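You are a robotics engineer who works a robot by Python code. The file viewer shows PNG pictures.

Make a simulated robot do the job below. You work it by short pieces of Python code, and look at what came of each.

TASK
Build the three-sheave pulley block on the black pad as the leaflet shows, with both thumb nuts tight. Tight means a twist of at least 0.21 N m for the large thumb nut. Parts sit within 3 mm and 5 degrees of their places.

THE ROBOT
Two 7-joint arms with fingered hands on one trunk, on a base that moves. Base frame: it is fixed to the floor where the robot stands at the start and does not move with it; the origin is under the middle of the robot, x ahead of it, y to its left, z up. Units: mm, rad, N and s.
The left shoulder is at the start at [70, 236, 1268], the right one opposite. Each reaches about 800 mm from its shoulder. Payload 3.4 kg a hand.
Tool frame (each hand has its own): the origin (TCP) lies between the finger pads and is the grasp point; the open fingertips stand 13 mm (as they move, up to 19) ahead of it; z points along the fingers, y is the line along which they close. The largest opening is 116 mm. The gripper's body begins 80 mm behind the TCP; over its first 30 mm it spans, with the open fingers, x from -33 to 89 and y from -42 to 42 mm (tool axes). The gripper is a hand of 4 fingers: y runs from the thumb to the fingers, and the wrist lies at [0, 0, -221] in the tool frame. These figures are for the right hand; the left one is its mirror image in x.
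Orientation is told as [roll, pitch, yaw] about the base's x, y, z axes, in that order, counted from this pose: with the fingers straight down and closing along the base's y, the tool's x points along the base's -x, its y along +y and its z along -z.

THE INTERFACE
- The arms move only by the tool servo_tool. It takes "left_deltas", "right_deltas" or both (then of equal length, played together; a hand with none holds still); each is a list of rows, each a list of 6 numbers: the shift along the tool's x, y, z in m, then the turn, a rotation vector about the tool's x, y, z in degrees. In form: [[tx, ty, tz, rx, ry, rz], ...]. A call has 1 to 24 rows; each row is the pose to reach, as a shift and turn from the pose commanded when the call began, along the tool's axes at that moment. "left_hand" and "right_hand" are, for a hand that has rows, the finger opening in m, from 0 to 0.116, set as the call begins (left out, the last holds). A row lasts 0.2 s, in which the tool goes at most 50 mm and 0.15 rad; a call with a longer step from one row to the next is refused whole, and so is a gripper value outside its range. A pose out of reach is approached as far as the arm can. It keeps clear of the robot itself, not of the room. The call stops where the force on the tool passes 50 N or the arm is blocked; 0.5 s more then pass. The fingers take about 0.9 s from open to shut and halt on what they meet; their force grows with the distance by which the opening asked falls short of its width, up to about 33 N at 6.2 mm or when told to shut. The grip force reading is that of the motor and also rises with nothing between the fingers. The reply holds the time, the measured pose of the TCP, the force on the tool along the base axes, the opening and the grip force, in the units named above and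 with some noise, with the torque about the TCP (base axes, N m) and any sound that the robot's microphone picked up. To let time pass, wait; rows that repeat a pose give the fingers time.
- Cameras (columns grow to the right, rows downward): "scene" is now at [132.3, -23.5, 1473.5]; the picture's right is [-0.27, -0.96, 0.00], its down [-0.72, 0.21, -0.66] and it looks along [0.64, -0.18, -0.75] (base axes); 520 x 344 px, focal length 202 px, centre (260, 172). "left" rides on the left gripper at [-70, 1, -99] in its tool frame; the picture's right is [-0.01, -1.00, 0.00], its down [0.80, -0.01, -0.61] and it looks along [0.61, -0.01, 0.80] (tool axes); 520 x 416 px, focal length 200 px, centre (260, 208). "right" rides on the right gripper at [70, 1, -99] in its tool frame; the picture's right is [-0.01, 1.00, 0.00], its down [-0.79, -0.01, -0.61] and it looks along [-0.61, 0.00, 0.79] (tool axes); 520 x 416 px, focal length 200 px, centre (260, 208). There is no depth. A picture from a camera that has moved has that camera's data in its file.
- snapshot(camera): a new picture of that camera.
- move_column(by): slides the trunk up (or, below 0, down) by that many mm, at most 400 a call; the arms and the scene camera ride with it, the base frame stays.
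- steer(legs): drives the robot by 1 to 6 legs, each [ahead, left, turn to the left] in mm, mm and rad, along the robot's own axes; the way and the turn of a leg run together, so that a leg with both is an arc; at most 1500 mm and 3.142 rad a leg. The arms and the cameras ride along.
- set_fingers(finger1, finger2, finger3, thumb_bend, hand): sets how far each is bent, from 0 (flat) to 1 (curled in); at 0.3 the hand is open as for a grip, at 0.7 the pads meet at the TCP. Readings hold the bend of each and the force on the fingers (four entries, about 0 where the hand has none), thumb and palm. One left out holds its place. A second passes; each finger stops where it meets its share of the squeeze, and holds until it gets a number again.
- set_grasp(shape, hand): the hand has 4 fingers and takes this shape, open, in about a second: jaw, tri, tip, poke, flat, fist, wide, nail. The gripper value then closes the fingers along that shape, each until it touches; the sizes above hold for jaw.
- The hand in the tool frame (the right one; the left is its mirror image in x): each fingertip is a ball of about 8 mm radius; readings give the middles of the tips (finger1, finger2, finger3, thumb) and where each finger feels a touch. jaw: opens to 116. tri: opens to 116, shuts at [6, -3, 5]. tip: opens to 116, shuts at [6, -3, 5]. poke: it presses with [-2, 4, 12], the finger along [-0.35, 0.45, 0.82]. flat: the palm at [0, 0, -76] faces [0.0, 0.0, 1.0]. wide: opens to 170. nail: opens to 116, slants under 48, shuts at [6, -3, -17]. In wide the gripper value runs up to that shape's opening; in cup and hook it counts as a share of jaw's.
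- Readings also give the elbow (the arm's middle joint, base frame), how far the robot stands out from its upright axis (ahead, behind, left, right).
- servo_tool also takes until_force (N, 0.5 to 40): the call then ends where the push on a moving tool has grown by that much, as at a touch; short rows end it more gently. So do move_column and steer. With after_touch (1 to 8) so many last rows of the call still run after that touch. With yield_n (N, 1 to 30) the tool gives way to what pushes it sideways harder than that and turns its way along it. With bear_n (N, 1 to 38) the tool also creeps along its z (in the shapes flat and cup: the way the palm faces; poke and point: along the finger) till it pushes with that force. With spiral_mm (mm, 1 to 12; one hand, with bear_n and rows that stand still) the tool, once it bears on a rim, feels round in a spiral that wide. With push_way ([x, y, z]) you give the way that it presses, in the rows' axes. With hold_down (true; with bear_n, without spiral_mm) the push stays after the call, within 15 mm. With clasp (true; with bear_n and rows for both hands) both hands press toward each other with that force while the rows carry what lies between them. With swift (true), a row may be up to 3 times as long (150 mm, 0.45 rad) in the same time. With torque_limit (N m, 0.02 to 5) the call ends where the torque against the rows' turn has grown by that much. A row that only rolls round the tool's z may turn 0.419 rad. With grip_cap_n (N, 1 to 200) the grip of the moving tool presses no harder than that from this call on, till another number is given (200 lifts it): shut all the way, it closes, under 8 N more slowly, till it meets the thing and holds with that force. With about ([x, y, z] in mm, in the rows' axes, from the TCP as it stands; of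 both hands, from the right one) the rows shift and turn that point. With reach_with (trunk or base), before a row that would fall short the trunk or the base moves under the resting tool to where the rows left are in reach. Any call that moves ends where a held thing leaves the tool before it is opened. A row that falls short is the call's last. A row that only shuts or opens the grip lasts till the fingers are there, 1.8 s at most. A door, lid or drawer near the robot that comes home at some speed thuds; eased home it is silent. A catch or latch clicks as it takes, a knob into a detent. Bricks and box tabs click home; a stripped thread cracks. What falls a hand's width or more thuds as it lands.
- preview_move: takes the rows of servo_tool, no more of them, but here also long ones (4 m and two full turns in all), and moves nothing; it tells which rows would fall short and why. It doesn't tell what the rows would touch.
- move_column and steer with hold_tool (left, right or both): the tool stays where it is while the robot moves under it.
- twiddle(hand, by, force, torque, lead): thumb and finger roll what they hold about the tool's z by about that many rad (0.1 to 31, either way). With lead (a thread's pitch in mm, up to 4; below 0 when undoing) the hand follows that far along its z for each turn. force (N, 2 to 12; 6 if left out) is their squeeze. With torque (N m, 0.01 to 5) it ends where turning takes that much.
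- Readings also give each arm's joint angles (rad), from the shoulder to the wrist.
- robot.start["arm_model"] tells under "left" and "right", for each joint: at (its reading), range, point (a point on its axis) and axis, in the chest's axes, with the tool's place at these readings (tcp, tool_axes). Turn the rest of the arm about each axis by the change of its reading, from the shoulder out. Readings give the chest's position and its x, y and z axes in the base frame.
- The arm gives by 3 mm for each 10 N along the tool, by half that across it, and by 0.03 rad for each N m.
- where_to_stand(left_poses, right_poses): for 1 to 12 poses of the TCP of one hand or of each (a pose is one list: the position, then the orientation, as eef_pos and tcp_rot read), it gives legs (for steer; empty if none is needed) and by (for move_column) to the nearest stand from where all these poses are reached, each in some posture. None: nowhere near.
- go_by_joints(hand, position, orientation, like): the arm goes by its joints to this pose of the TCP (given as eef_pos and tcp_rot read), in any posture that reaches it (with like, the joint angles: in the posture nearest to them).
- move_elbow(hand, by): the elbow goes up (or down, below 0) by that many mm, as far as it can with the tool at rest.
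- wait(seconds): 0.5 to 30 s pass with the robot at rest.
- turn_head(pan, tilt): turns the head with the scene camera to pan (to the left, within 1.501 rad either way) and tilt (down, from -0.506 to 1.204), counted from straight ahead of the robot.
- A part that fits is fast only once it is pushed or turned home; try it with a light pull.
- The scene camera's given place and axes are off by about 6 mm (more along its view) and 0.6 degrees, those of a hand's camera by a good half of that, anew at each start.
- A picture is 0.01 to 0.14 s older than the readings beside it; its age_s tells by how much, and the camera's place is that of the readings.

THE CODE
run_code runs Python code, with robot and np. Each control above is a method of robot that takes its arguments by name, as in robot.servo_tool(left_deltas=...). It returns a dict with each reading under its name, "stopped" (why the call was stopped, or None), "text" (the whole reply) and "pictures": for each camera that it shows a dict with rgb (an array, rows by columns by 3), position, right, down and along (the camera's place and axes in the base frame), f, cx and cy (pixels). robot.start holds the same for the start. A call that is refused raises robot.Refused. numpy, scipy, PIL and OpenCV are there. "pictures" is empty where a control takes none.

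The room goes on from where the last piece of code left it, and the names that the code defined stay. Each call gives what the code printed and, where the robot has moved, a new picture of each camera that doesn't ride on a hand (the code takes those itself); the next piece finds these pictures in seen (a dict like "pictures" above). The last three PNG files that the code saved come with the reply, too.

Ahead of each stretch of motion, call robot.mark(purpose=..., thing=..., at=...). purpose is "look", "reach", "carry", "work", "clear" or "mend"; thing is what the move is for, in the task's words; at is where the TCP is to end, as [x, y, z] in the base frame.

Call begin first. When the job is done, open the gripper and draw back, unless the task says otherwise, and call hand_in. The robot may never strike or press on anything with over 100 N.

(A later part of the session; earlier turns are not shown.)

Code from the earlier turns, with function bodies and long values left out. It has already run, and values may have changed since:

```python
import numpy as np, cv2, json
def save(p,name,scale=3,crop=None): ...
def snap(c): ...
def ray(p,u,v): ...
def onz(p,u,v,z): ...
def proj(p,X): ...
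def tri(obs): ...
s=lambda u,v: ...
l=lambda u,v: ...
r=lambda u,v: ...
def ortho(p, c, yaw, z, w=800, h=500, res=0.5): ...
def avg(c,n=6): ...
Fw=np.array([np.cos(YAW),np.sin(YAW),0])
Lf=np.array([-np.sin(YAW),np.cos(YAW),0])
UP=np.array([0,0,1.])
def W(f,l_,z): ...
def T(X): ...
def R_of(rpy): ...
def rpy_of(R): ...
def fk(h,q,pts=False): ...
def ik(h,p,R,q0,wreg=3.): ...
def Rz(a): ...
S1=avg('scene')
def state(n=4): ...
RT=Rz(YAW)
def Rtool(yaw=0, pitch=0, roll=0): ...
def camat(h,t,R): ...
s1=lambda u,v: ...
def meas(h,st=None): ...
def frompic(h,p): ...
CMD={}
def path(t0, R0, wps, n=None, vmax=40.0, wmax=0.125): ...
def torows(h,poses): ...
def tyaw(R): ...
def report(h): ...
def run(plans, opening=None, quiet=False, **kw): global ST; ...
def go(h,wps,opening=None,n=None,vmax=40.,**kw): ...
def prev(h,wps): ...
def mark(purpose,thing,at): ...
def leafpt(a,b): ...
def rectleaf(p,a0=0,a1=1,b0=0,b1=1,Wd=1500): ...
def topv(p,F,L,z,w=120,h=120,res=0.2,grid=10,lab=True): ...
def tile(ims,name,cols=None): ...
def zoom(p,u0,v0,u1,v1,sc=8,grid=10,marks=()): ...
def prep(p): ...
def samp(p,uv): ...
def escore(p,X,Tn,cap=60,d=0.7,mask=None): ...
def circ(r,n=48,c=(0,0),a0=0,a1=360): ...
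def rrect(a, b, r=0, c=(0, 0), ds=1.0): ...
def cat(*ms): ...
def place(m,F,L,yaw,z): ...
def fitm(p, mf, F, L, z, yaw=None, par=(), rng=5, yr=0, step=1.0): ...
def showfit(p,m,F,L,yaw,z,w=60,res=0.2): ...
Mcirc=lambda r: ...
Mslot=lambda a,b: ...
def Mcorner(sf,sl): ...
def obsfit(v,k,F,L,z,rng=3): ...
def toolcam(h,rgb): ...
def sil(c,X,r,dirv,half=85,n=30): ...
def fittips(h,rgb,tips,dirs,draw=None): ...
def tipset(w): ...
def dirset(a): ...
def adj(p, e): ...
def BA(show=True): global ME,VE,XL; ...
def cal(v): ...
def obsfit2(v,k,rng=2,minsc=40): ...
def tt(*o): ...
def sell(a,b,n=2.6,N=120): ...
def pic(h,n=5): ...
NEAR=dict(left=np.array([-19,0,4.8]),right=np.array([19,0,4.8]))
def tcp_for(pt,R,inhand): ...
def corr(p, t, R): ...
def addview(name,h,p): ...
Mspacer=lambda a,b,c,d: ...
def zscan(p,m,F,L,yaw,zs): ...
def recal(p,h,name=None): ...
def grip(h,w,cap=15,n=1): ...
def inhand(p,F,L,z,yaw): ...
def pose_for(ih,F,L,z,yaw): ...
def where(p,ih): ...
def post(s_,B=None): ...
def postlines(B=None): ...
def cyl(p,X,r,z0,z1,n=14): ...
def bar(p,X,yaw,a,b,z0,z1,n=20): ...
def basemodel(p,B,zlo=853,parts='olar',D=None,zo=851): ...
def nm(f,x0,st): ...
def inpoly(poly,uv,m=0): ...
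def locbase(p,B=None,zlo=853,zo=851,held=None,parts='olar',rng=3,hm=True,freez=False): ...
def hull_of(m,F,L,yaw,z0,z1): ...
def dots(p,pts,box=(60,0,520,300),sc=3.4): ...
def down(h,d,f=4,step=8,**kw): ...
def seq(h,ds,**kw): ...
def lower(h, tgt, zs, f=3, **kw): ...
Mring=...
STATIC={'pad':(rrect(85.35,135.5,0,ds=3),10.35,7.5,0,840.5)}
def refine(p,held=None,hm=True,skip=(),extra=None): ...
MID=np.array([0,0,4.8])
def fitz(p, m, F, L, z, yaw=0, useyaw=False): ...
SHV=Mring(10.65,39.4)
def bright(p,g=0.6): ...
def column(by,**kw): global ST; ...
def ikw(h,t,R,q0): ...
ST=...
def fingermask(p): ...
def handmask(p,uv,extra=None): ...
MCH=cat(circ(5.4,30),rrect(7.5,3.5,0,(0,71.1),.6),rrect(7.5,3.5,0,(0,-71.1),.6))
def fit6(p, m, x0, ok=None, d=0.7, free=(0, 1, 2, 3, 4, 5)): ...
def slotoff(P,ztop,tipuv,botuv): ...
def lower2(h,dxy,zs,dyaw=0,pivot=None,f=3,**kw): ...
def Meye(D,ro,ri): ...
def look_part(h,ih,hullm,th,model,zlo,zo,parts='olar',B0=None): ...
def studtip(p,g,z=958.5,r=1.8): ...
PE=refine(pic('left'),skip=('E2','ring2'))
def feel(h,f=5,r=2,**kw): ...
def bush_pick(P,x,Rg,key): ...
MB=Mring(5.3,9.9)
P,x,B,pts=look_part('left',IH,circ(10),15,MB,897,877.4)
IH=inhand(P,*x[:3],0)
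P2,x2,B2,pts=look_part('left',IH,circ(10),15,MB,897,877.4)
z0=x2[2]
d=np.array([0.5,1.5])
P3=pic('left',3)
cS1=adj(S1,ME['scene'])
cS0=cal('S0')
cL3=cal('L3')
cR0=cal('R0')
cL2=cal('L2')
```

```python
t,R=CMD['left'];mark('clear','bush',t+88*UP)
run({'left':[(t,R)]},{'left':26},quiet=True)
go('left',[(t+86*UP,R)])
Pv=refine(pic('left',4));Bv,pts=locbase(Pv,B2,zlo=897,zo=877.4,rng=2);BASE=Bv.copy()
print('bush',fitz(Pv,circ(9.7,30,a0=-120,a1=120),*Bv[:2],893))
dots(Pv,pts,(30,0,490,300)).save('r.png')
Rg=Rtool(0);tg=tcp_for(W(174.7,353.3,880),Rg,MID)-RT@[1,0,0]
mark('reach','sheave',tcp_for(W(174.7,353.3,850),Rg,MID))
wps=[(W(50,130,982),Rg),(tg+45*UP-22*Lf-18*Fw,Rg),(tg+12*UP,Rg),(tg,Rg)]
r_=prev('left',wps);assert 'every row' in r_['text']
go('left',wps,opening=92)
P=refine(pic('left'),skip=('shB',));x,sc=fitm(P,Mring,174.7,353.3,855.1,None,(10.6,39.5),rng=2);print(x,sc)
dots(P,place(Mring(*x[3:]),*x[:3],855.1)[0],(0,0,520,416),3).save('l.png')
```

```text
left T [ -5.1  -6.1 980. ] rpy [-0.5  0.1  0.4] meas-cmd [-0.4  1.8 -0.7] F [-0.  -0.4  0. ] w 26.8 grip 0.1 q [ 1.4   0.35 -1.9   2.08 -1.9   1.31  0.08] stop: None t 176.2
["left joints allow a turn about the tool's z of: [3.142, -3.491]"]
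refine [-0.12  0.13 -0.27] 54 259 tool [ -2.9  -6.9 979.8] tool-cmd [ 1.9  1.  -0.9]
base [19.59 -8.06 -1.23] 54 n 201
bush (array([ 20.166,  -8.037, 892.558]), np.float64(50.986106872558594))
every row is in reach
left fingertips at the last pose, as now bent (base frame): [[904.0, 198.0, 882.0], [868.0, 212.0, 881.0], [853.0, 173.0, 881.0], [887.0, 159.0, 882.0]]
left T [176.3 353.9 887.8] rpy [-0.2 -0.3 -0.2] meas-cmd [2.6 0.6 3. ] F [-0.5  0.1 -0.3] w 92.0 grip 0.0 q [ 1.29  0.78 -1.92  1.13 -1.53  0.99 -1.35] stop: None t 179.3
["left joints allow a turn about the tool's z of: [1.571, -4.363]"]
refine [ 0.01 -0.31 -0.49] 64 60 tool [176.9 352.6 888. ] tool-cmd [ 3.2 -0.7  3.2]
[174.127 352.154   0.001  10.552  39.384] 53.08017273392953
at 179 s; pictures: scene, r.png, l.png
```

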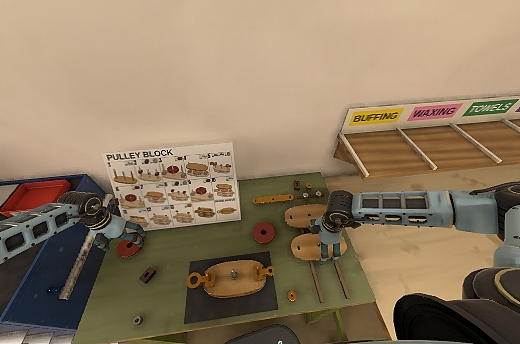

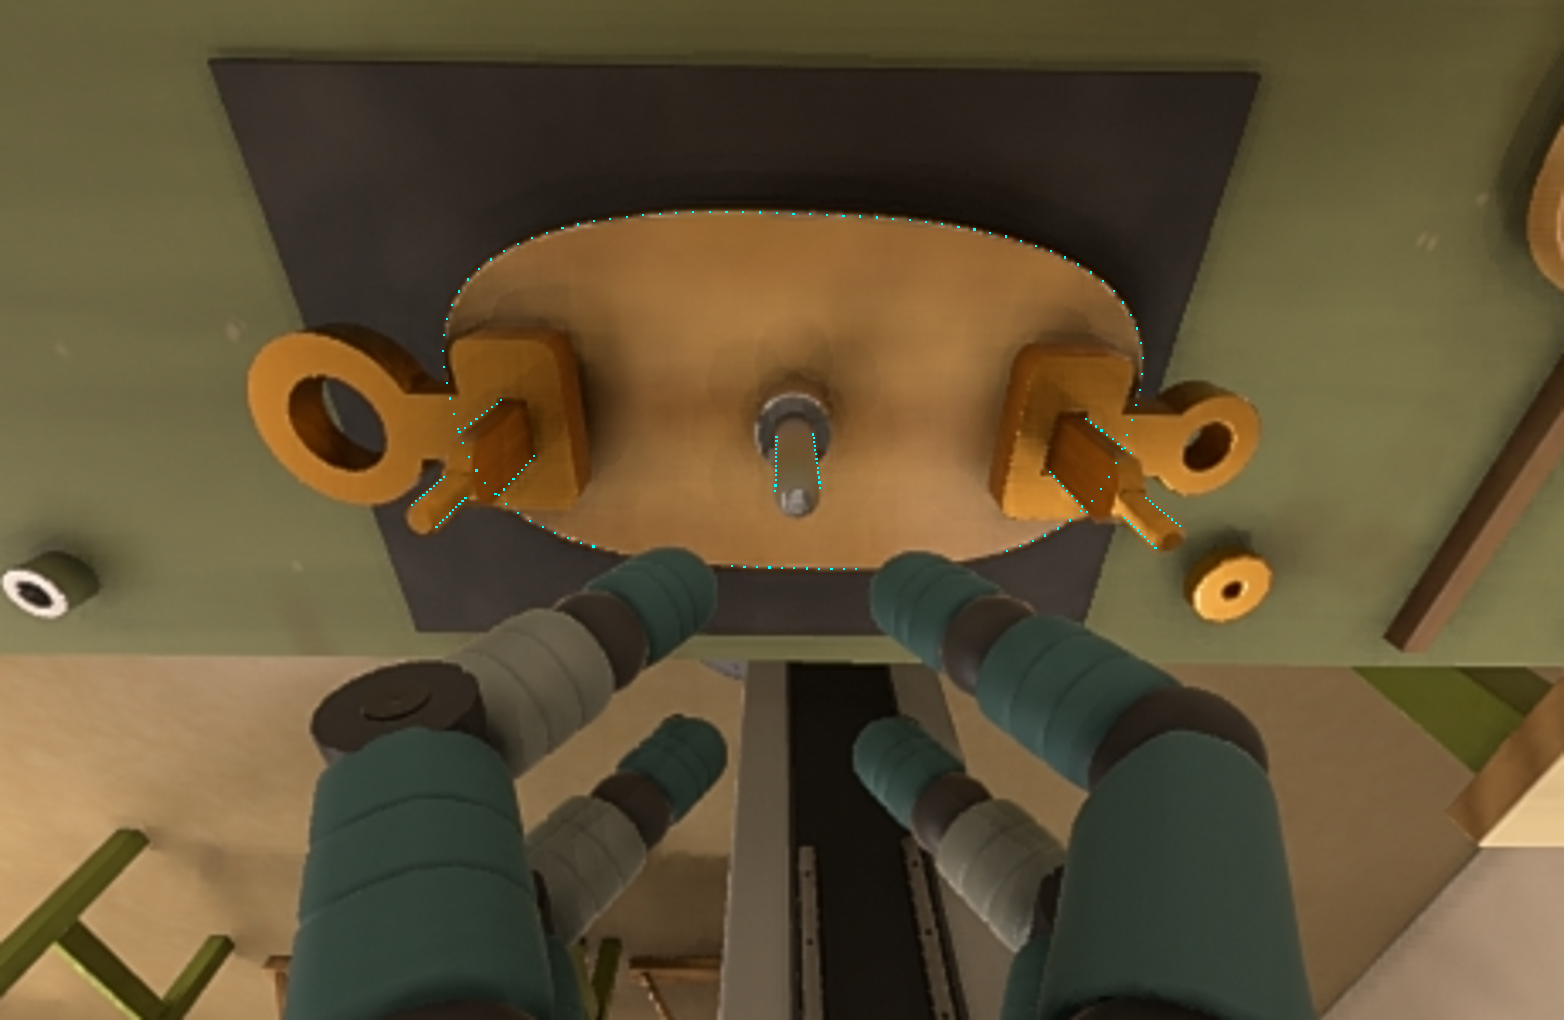

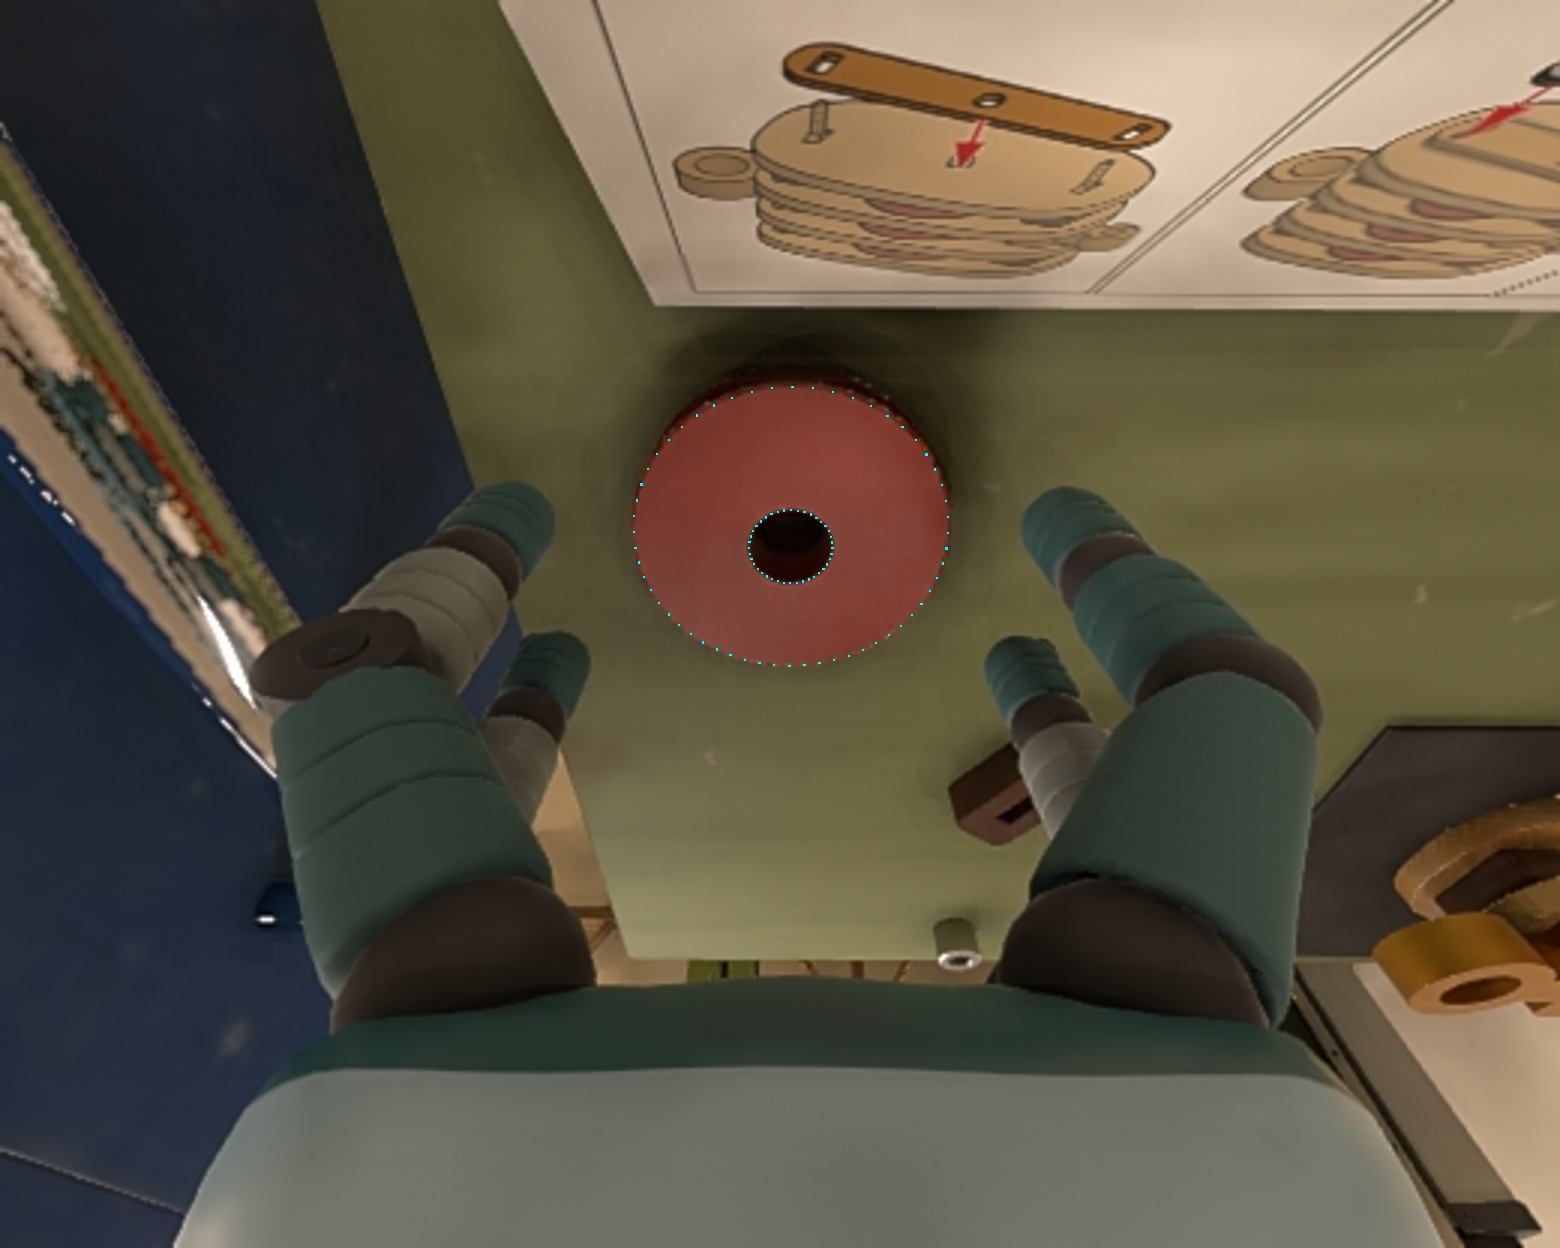

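```python
ST=robot.wait(seconds=0.5);report('left');print(ST['chest position'])
P=refine(pic('left'),skip=('shB',));x,sc=fitm(P,Mring,174.7,353.3,855.1,None,(10.6,39.5),rng=2);print(x,sc)
```

```text
left T [176.5 353.5 887.3] rpy [-0.1 -0.3 -0.3] meas-cmd [2.8 0.2 2.5] F [-0.1 -0.5  0.1] w 92.0 grip 0.1 q [ 1.29  0.78 -1.92  1.13 -1.53  0.99 -1.34] stop: None t 179.8
[293.0, -31.1, 1341.5]
refine [ 0.13 -0.26 -0.61] 61 58 tool [177.2 352.3 887.4] tool-cmd [ 3.5 -1.   2.6]
[174.351 352.21    0.002  10.591  39.433] 52.361630261332714
at 180 s; pictures: scene
```

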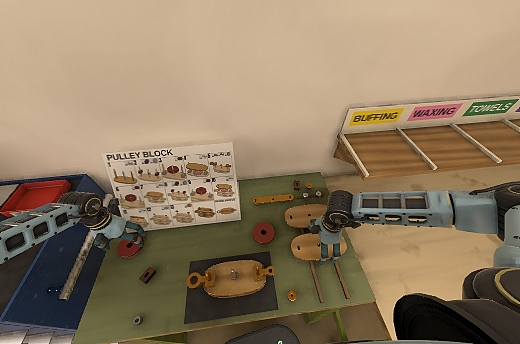

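```python
def sheave_pick(h,P,x,Rg,key):
    tg=corr(P,tcp_for(W(x[0],x[1],850.4),Rg,MID),Rg);t0=CMD[h][0];D=t0[2]-tg[0][2]
    run({h:[(np.r_[t0[:2]+(tg[0][:2]-t0[:2])*min(1,2*u),t0[2]-D*u],tg[1]) for u in(.25,.5,.72,.87,.96,1)]},until_force=3)
    grip(h,55,12);del STATIC[key]
    Pg=refine(pic(h),held=hull_of(circ(40),x[0],x[1],0,840,856));print(ST.get(h+'_touch'))
    x,sc=fitm(Pg,Mring,x[0],x[1],855.1,None,(10.6,39.5),rng=2);print(x,sc)
    xz,sc=fitz(Pg,SHV,x[0],x[1],855.1);print(xz)
    assert min(np.array(ST[h+'_finger forces'])[[0,1,2,4]])>3
    return Pg,inhand(Pg,x[0],x[1],855.1,0)
Pg,IH=sheave_pick('left',P,x,Rg,'shB');print(IH[0])
t3=corr(Pg,*pose_for(IH,*BASE[:2],968,-58));t3=(t3[0]+RT@[1.5,0,1.5],t3[1]);t0,R=CMD['left']
wps=[(t0+40*UP-12*Fw-8*Lf,R),(W(80,220,970),Rtool(-25)),(t3[0]+110*Lf+10*Fw+16*UP,Rtool(-52)),(t3[0]+30*Lf+15*UP,t3[1]),(t3[0]+8*UP,t3[1]),t3]
mark('carry','sheave',pose_for(IH,*BASE[:2],892,-58)[0])
go('left',wps)
P,x,B,pts=look_part('left',IH,circ(40),15,SHV,897,877.4)
dots(P,pts,(30,0,490,300)).save('l.png')
```

```text
left T [173.5 353.3 853.8] rpy [ 0.1  0.1 -0.2] meas-cmd [2.7 0.1 1.2] F [-0.7 -0.1  1.2] w 92.0 grip 0.1 q [ 1.21  0.71 -1.91  1.01 -1.51  0.94 -1.39] stop: None t 181.8
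["left joints allow a turn about the tool's z of: [1.571, -4.363]"]
left T [173.5 353.4 853.5] rpy [ 0.1  0.2 -0.2] meas-cmd [2.7 0.2 0.9] F [-0.8 -0.1  0.2] w 63.4 grip 12.3 q [ 1.21  0.71 -1.91  1.01 -1.51  0.94 -1.4 ] stop: None t 183.0
["left joints allow a turn about the tool's z of: [1.571, -4.363]"]
[[-19.3, 42.1, 4.7], [18.9, 40.4, 4.4], [18.7, -40.2, 5.0], [-17.8, -38.6, 3.8]] [10.9, 10.5, 9.9, 0.0, 11.2, 0.0]
refine [-0.11 -0.22  1.37] 61 27 tool [174.4 353.8 854.8] tool-cmd [3.5 0.5 2.2]
[[-16.1, 37.2, 5.4], [17.3, 35.0, 6.0], [17.3, -34.7, 4.6], [-16.5, -33.4, 4.4]]
[173.582 354.948   0.004  10.722  39.67 ] 48.80543174908736
[174.091 354.944 855.774]
[ 0.8    1.195 -0.316]
left T [ 17.3  -8.5 967. ] rpy [ -0.2  -0.2 -57.9] meas-cmd [ 0.3  1.4 -0. ] F [-0.2 -0.3 -1.1] w 63.6 grip 11.7 q [ 1.44  0.31 -1.94  1.99 -1.86  1.25 -0.98] stop: None t 186.4
["left joints allow a turn about the tool's z of: [2.094, -4.538]"]
refine [-0.47 -0.82 -1.17] 57 159 tool [ 17.6  -8.6 967.8] tool-cmd [0.6 1.2 0.8]
part by grasp [ 18.15  -7.33 968.12] [ -0.35  -0.36 -57.78] [11.1, 10.8, 10.1, 0.1, 11.6, 0.0]
fit6 [ 18.15  -7.69 968.12 -56.26   0.     0.  ] 46 76
base [19.33 -8.01 -1.09] 59 n 121
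at 186 s; pictures: scene, l.png
```

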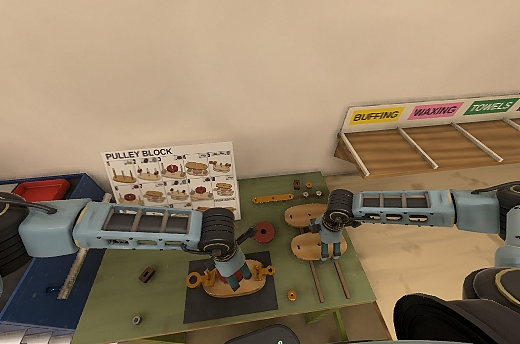

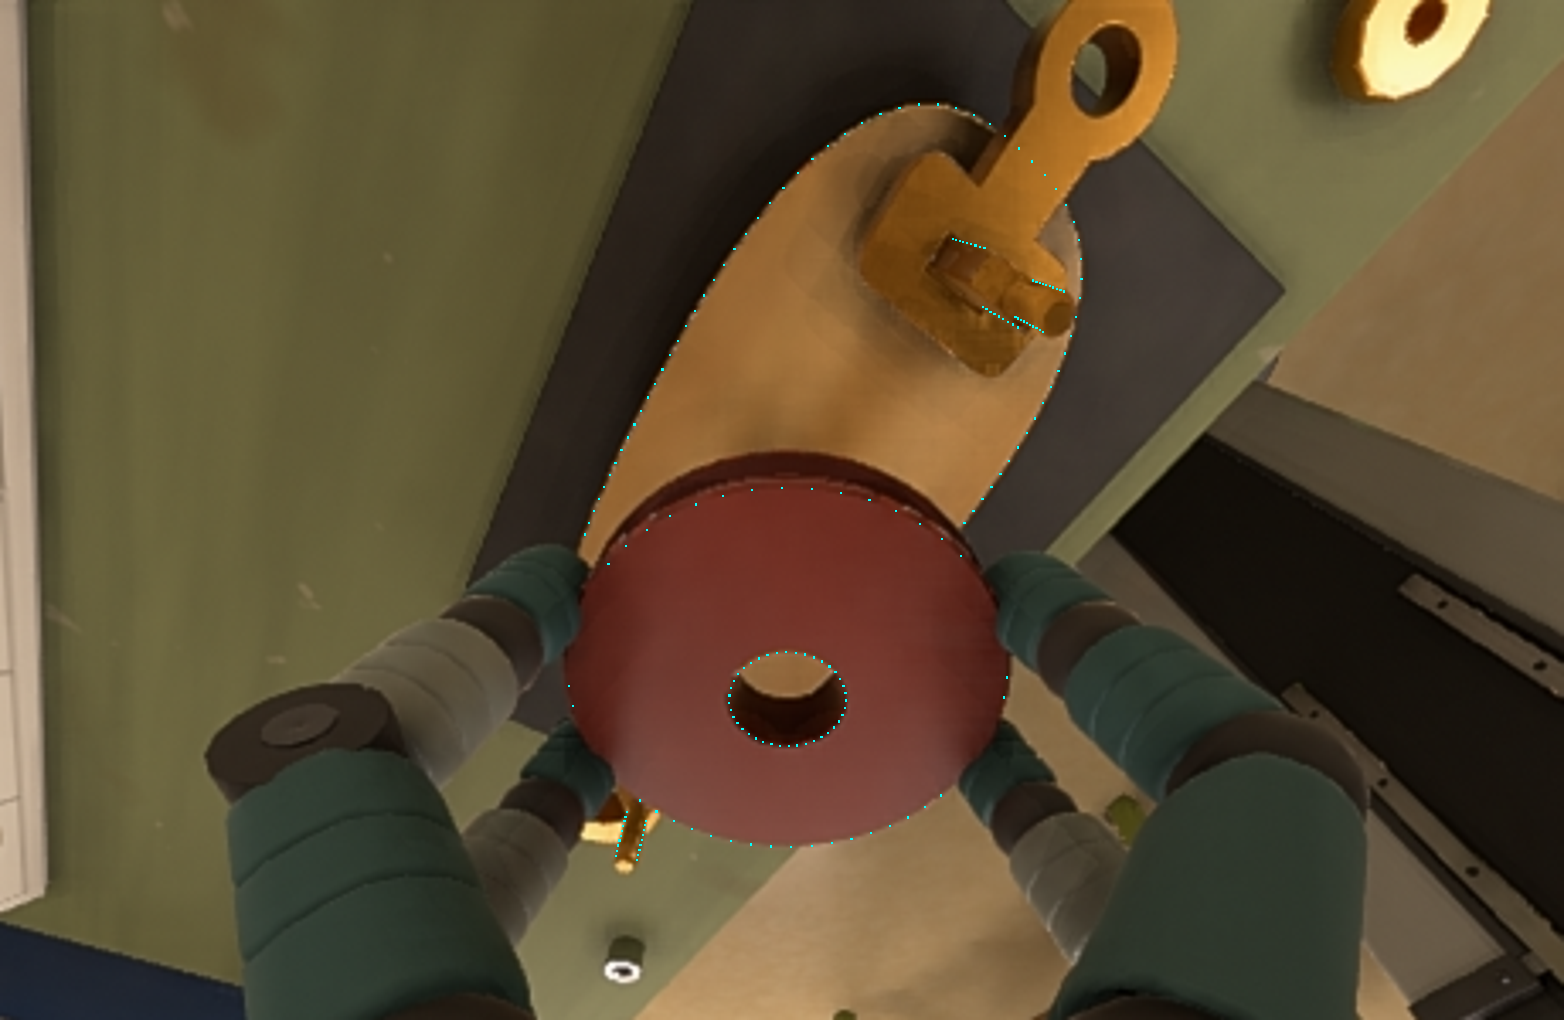

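```python
IH=inhand(P,*x[:3],-58)
lower2('left',(0.9,0.1),[8,18,28,38,47,53,x[2]-910.5])
P2,x2,B2,pts=look_part('left',IH,circ(40),15,SHV,914,877.4,B0=B)
u0,v0=proj(P2,W(*x2[:3])).round().astype(int)
zoom(bright(P2),u0-25,v0-25,u0+25,v0+20,20,5,[place(circ(9.7),*B2[:2],0,892.6)[0][i] for i in range(0,48,2)]).save('l.png')
```

```text
left T [ 17.4  -9.6 910.1] rpy [ -0.2  -0.2 -57.9] meas-cmd [-0.5  0.1  0.7] F [-0.7  0.5  1.6] w 63.6 grip 12.2 q [ 1.34  0.27 -2.02  1.86 -1.96  1.16 -1.  ] stop: None t 189.1
["left joints allow a turn about the tool's z of: [2.094, -4.712]"]
refine [ 1.1  -0.4  -0.97] 45 156 tool [ 18.5 -10.4 910.1] tool-cmd [ 0.7 -0.6  0.7]
part by grasp [ 19.12  -9.43 910.46] [ -0.03  -0.05 -57.99] [11.1, 11.0, 10.3, 0.0, 11.6, 0.0]
fit6 [ 19.2   -9.25 910.46 -57.63   0.     0.  ] 42 77
base [19.43 -7.96 -1.07] 55 n 99
at 189 s; pictures: scene, l.png
```

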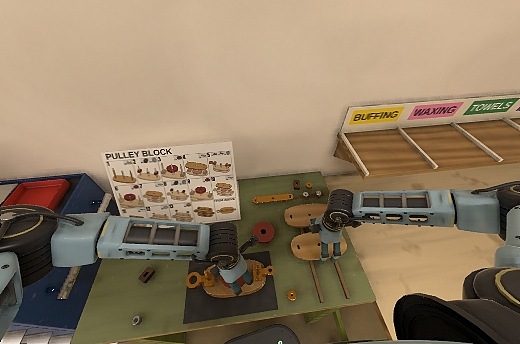

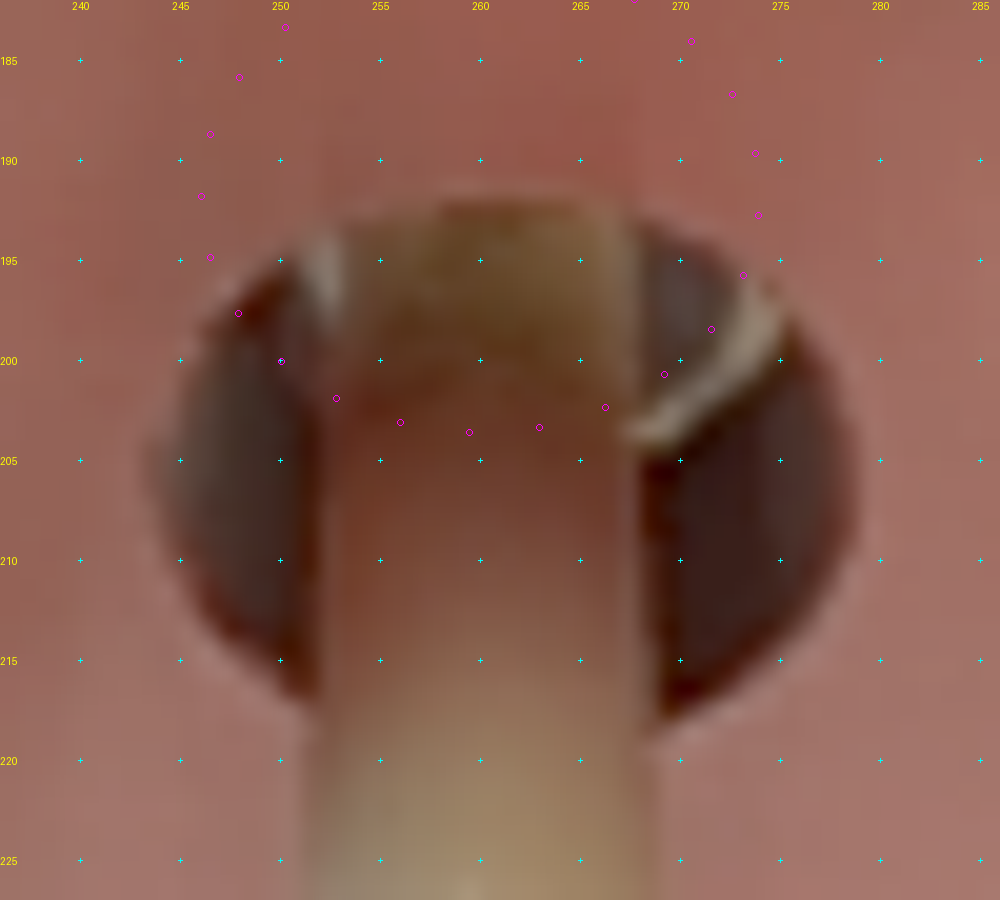

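```python
d=np.array([0.0,1.7])
seq('left',[(*(d*.5),.6),(*d,.6)]+[(*d,-z) for z in [0,1,2,3,4,5.5,7.5,10,13,15.5,17,18.3,19.3]],until_force=3)
P3=pic('left',4);X,e=where(P3,IH);print(X,e,ST['left_finger forces']);save(P3,'l.png',3)
```

```text
left T [ 17.9  -6.4 910.3] rpy [ -0.2  -0.2 -57.9] meas-cmd [0. 0. 0.] F [-0.1 -0.8 -0.4] w 63.4 grip 11.7 q [ 1.34  0.27 -2.02  1.86 -1.96  1.16 -1.  ] stop: stopped in row 6 (left hand): the force on the tool changed by as much as was asked; the commanded pose now lies on the row's line, as far along as the tool got t 190.9
["left joints allow a turn about the tool's z of: [2.094, -4.712]", "stopped in row 6 (left hand): the force on the tool changed by as much as was asked; the commanded pose now lies on the row's line, as far along as the tool got"]
[ 17.355  -6.636 910.33 ] [ -0.064  -0.047 -57.918] [11.3, 11.3, 10.7, 0.1, 11.7, 0.0]
at 191 s; pictures: scene, l.png
```

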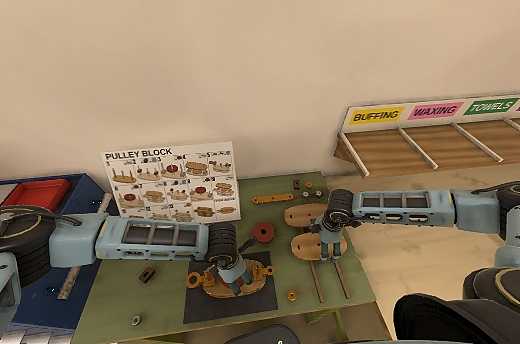

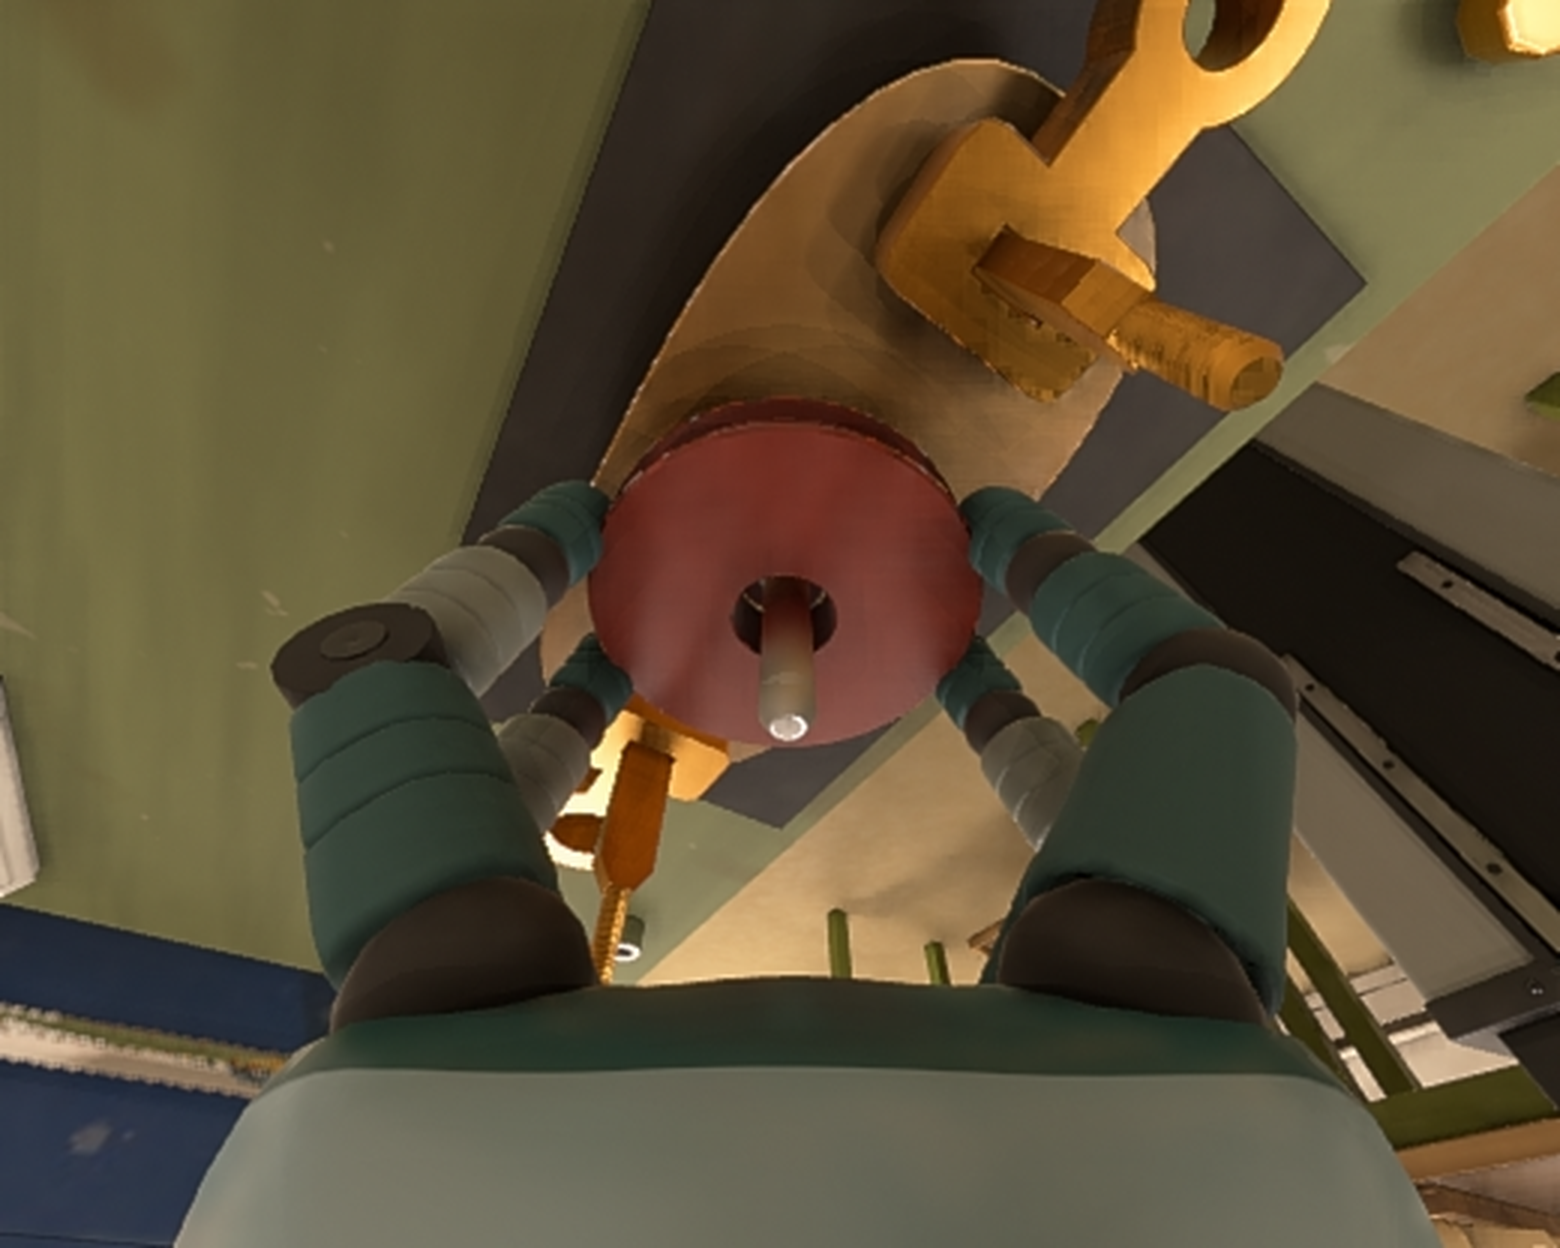

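```python
feel('left',5,2)
P3=pic('left',4);X,e=where(P3,IH);print(X,e,ST['left_finger forces']);save(P3,'l.png',3)
```

```text
left T [ 18.   -8.2 893.7] rpy [  0.2  -0.2 -58. ] meas-cmd [0. 0. 0.] F [-0.6  1.6  6.6] w 58.2 grip 11.6 q [ 1.3   0.26 -2.04  1.82 -2.    1.14 -1.  ] stop: None t 210.0
["left joints allow a turn about the tool's z of: [2.094, -4.712]", 'the left tool went since the first touch: [0.1, 0.3, -0.8]']
[ 19.518  -6.409 892.807] [  0.41    0.099 -58.034] [9.6, 12.2, 9.3, 0.0, 9.1, 0.1]
at 210 s; pictures: scene, l.png
```

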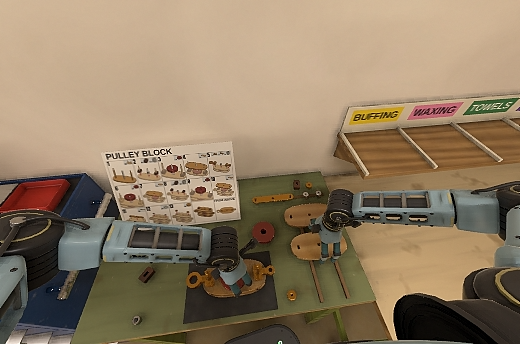

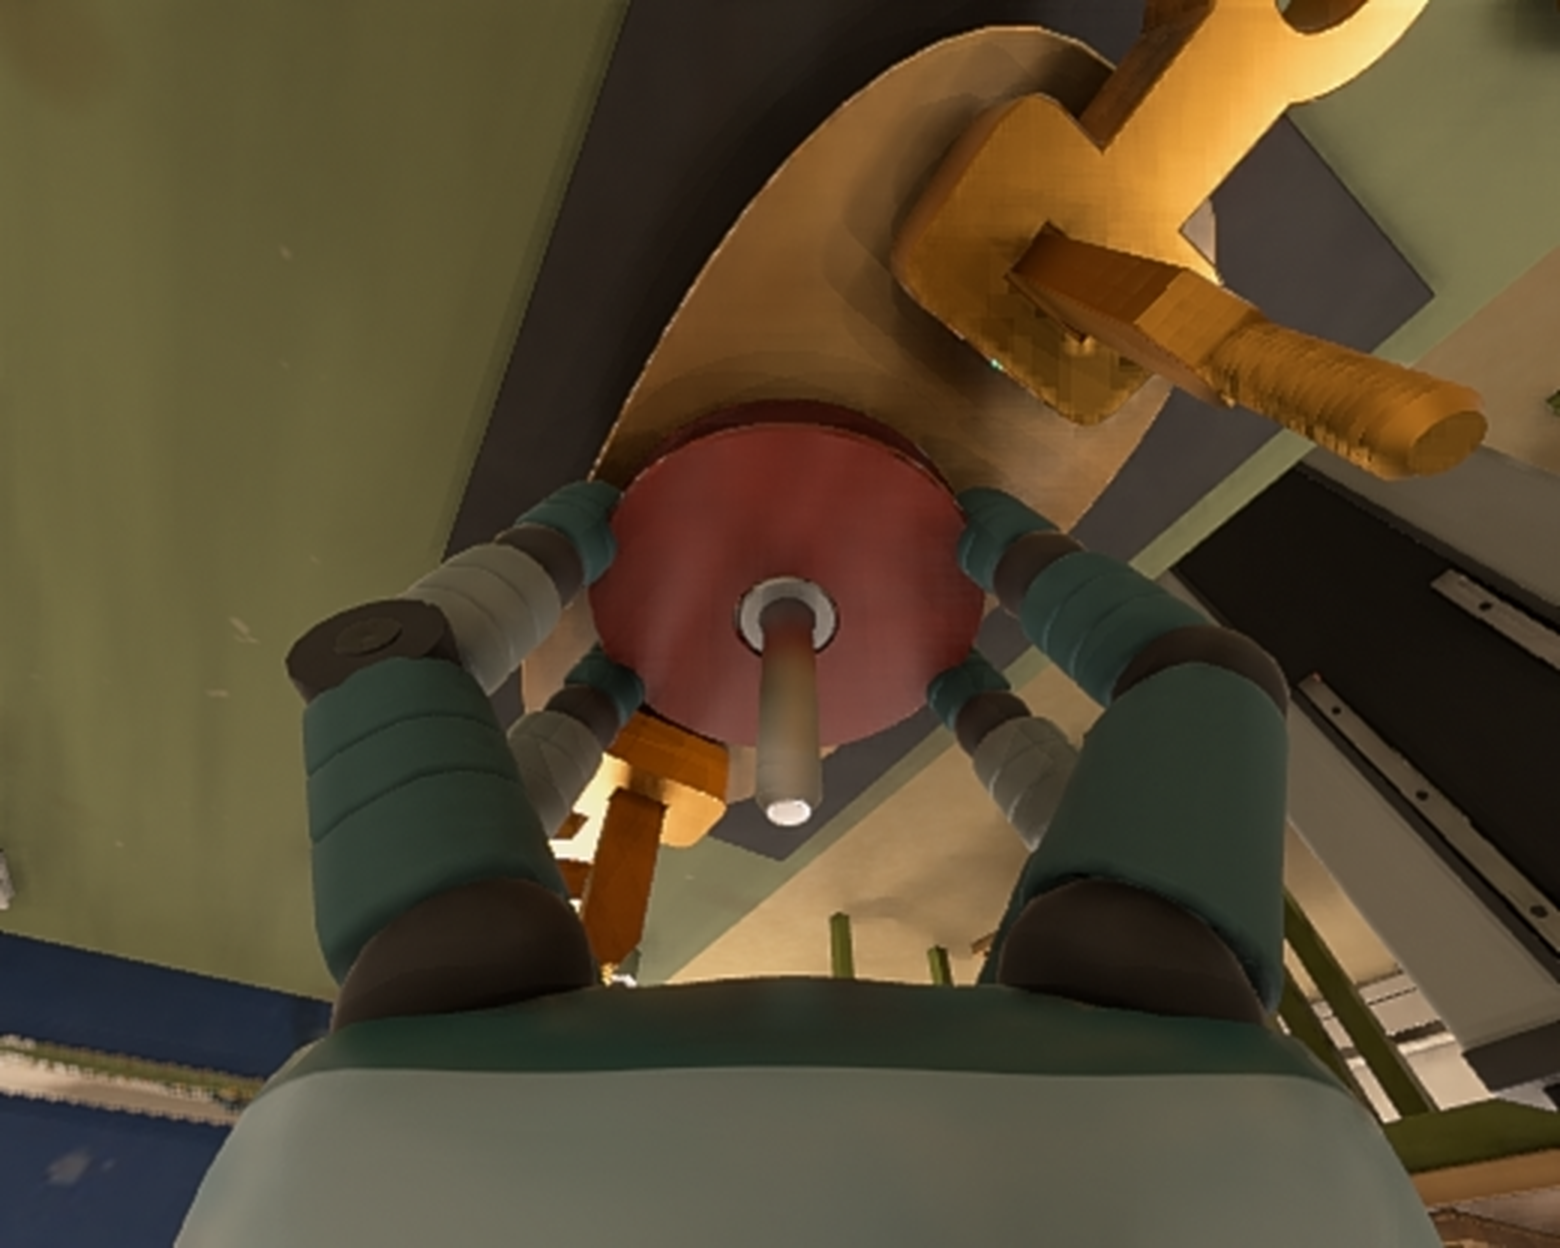

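```python
t,R=CMD['left'];mark('clear','sheave',t+88*UP)
run({'left':[(t+1.5*UP,R)]},{'left':78},quiet=True)
go('left',[(t+88*UP,R)])
Pv=refine(pic('left',4));Bv,pts=locbase(Pv,B2,zlo=897,zo=877.4,rng=3);BASE=Bv.copy()
dots(Pv,pts,(30,0,490,300)).save('l.png')
Rg=Rtool(-34.6);tg=tcp_for(W(67.9,269.8,878),Rg,NEAR['left'])-RT@[1,0,0]
mark('reach','spacer',tcp_for(W(67.9,269.8,850),Rg,NEAR['left']))
go('left',[(W(30,130,983),Rtool(-48)),(tg+50*UP-22*Lf-4*Fw,Rg),(tg+12*UP,Rg),(tg,Rg)],opening=37)
P=refine(pic('right',6))
x,sc=nm(lambda y:-escore(P,*place(MCH,y[0],y[1],y[2],860.6)),[87,-297.7,0],[.5,.5,.5]);print(x,sc,P['tips'].tolist())
save(P,'r.png',2.6)
```

```text
left T [ 18.5  -6.9 979.2] rpy [  0.   -0.2 -57.9] meas-cmd [ 0.4  1.4 -2.5] F [ 0.4  0.7 -0.6] w 77.0 grip 0.1 q [ 1.46  0.33 -1.92  2.   -1.84  1.27 -0.99] stop: None t 213.1
["left joints allow a turn about the tool's z of: [1.92, -4.538]"]
refine [-0.54 -0.75 -0.53] 52 236 tool [ 19.8  -7.2 979. ] tool-cmd [ 1.8  1.  -2.7]
base [19.94 -9.19 -0.8 ] 55 n 220
left T [ 51.3 281.4 878.6] rpy [ -0.4   0.3 -34.9] meas-cmd [ 0.1  0.8 -4.2] F [ 0.4 -0.4 -0.2] w 37.7 grip 0.0 q [ 1.4   1.04 -2.13  1.82 -1.87  0.92 -1.42] stop: None t 216.5
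["left joints allow a turn about the tool's z of: [1.571, -4.538]"]
refine [ 0.76 -2.05 -0.17] 42 220 tool [  86.9 -301.9  881.8] tool-cmd [ 3.3 -0.9  0.5]
[  86.894 -297.595   -0.347] 54.92106628417969 [[19.3, 58.5, 4.3], [-19.3, 58.4, 5.1], [-18.4, -59.0, 5.3], [18.7, -59.2, 5.0]]
at 217 s; pictures: scene, l.png, r.png
```

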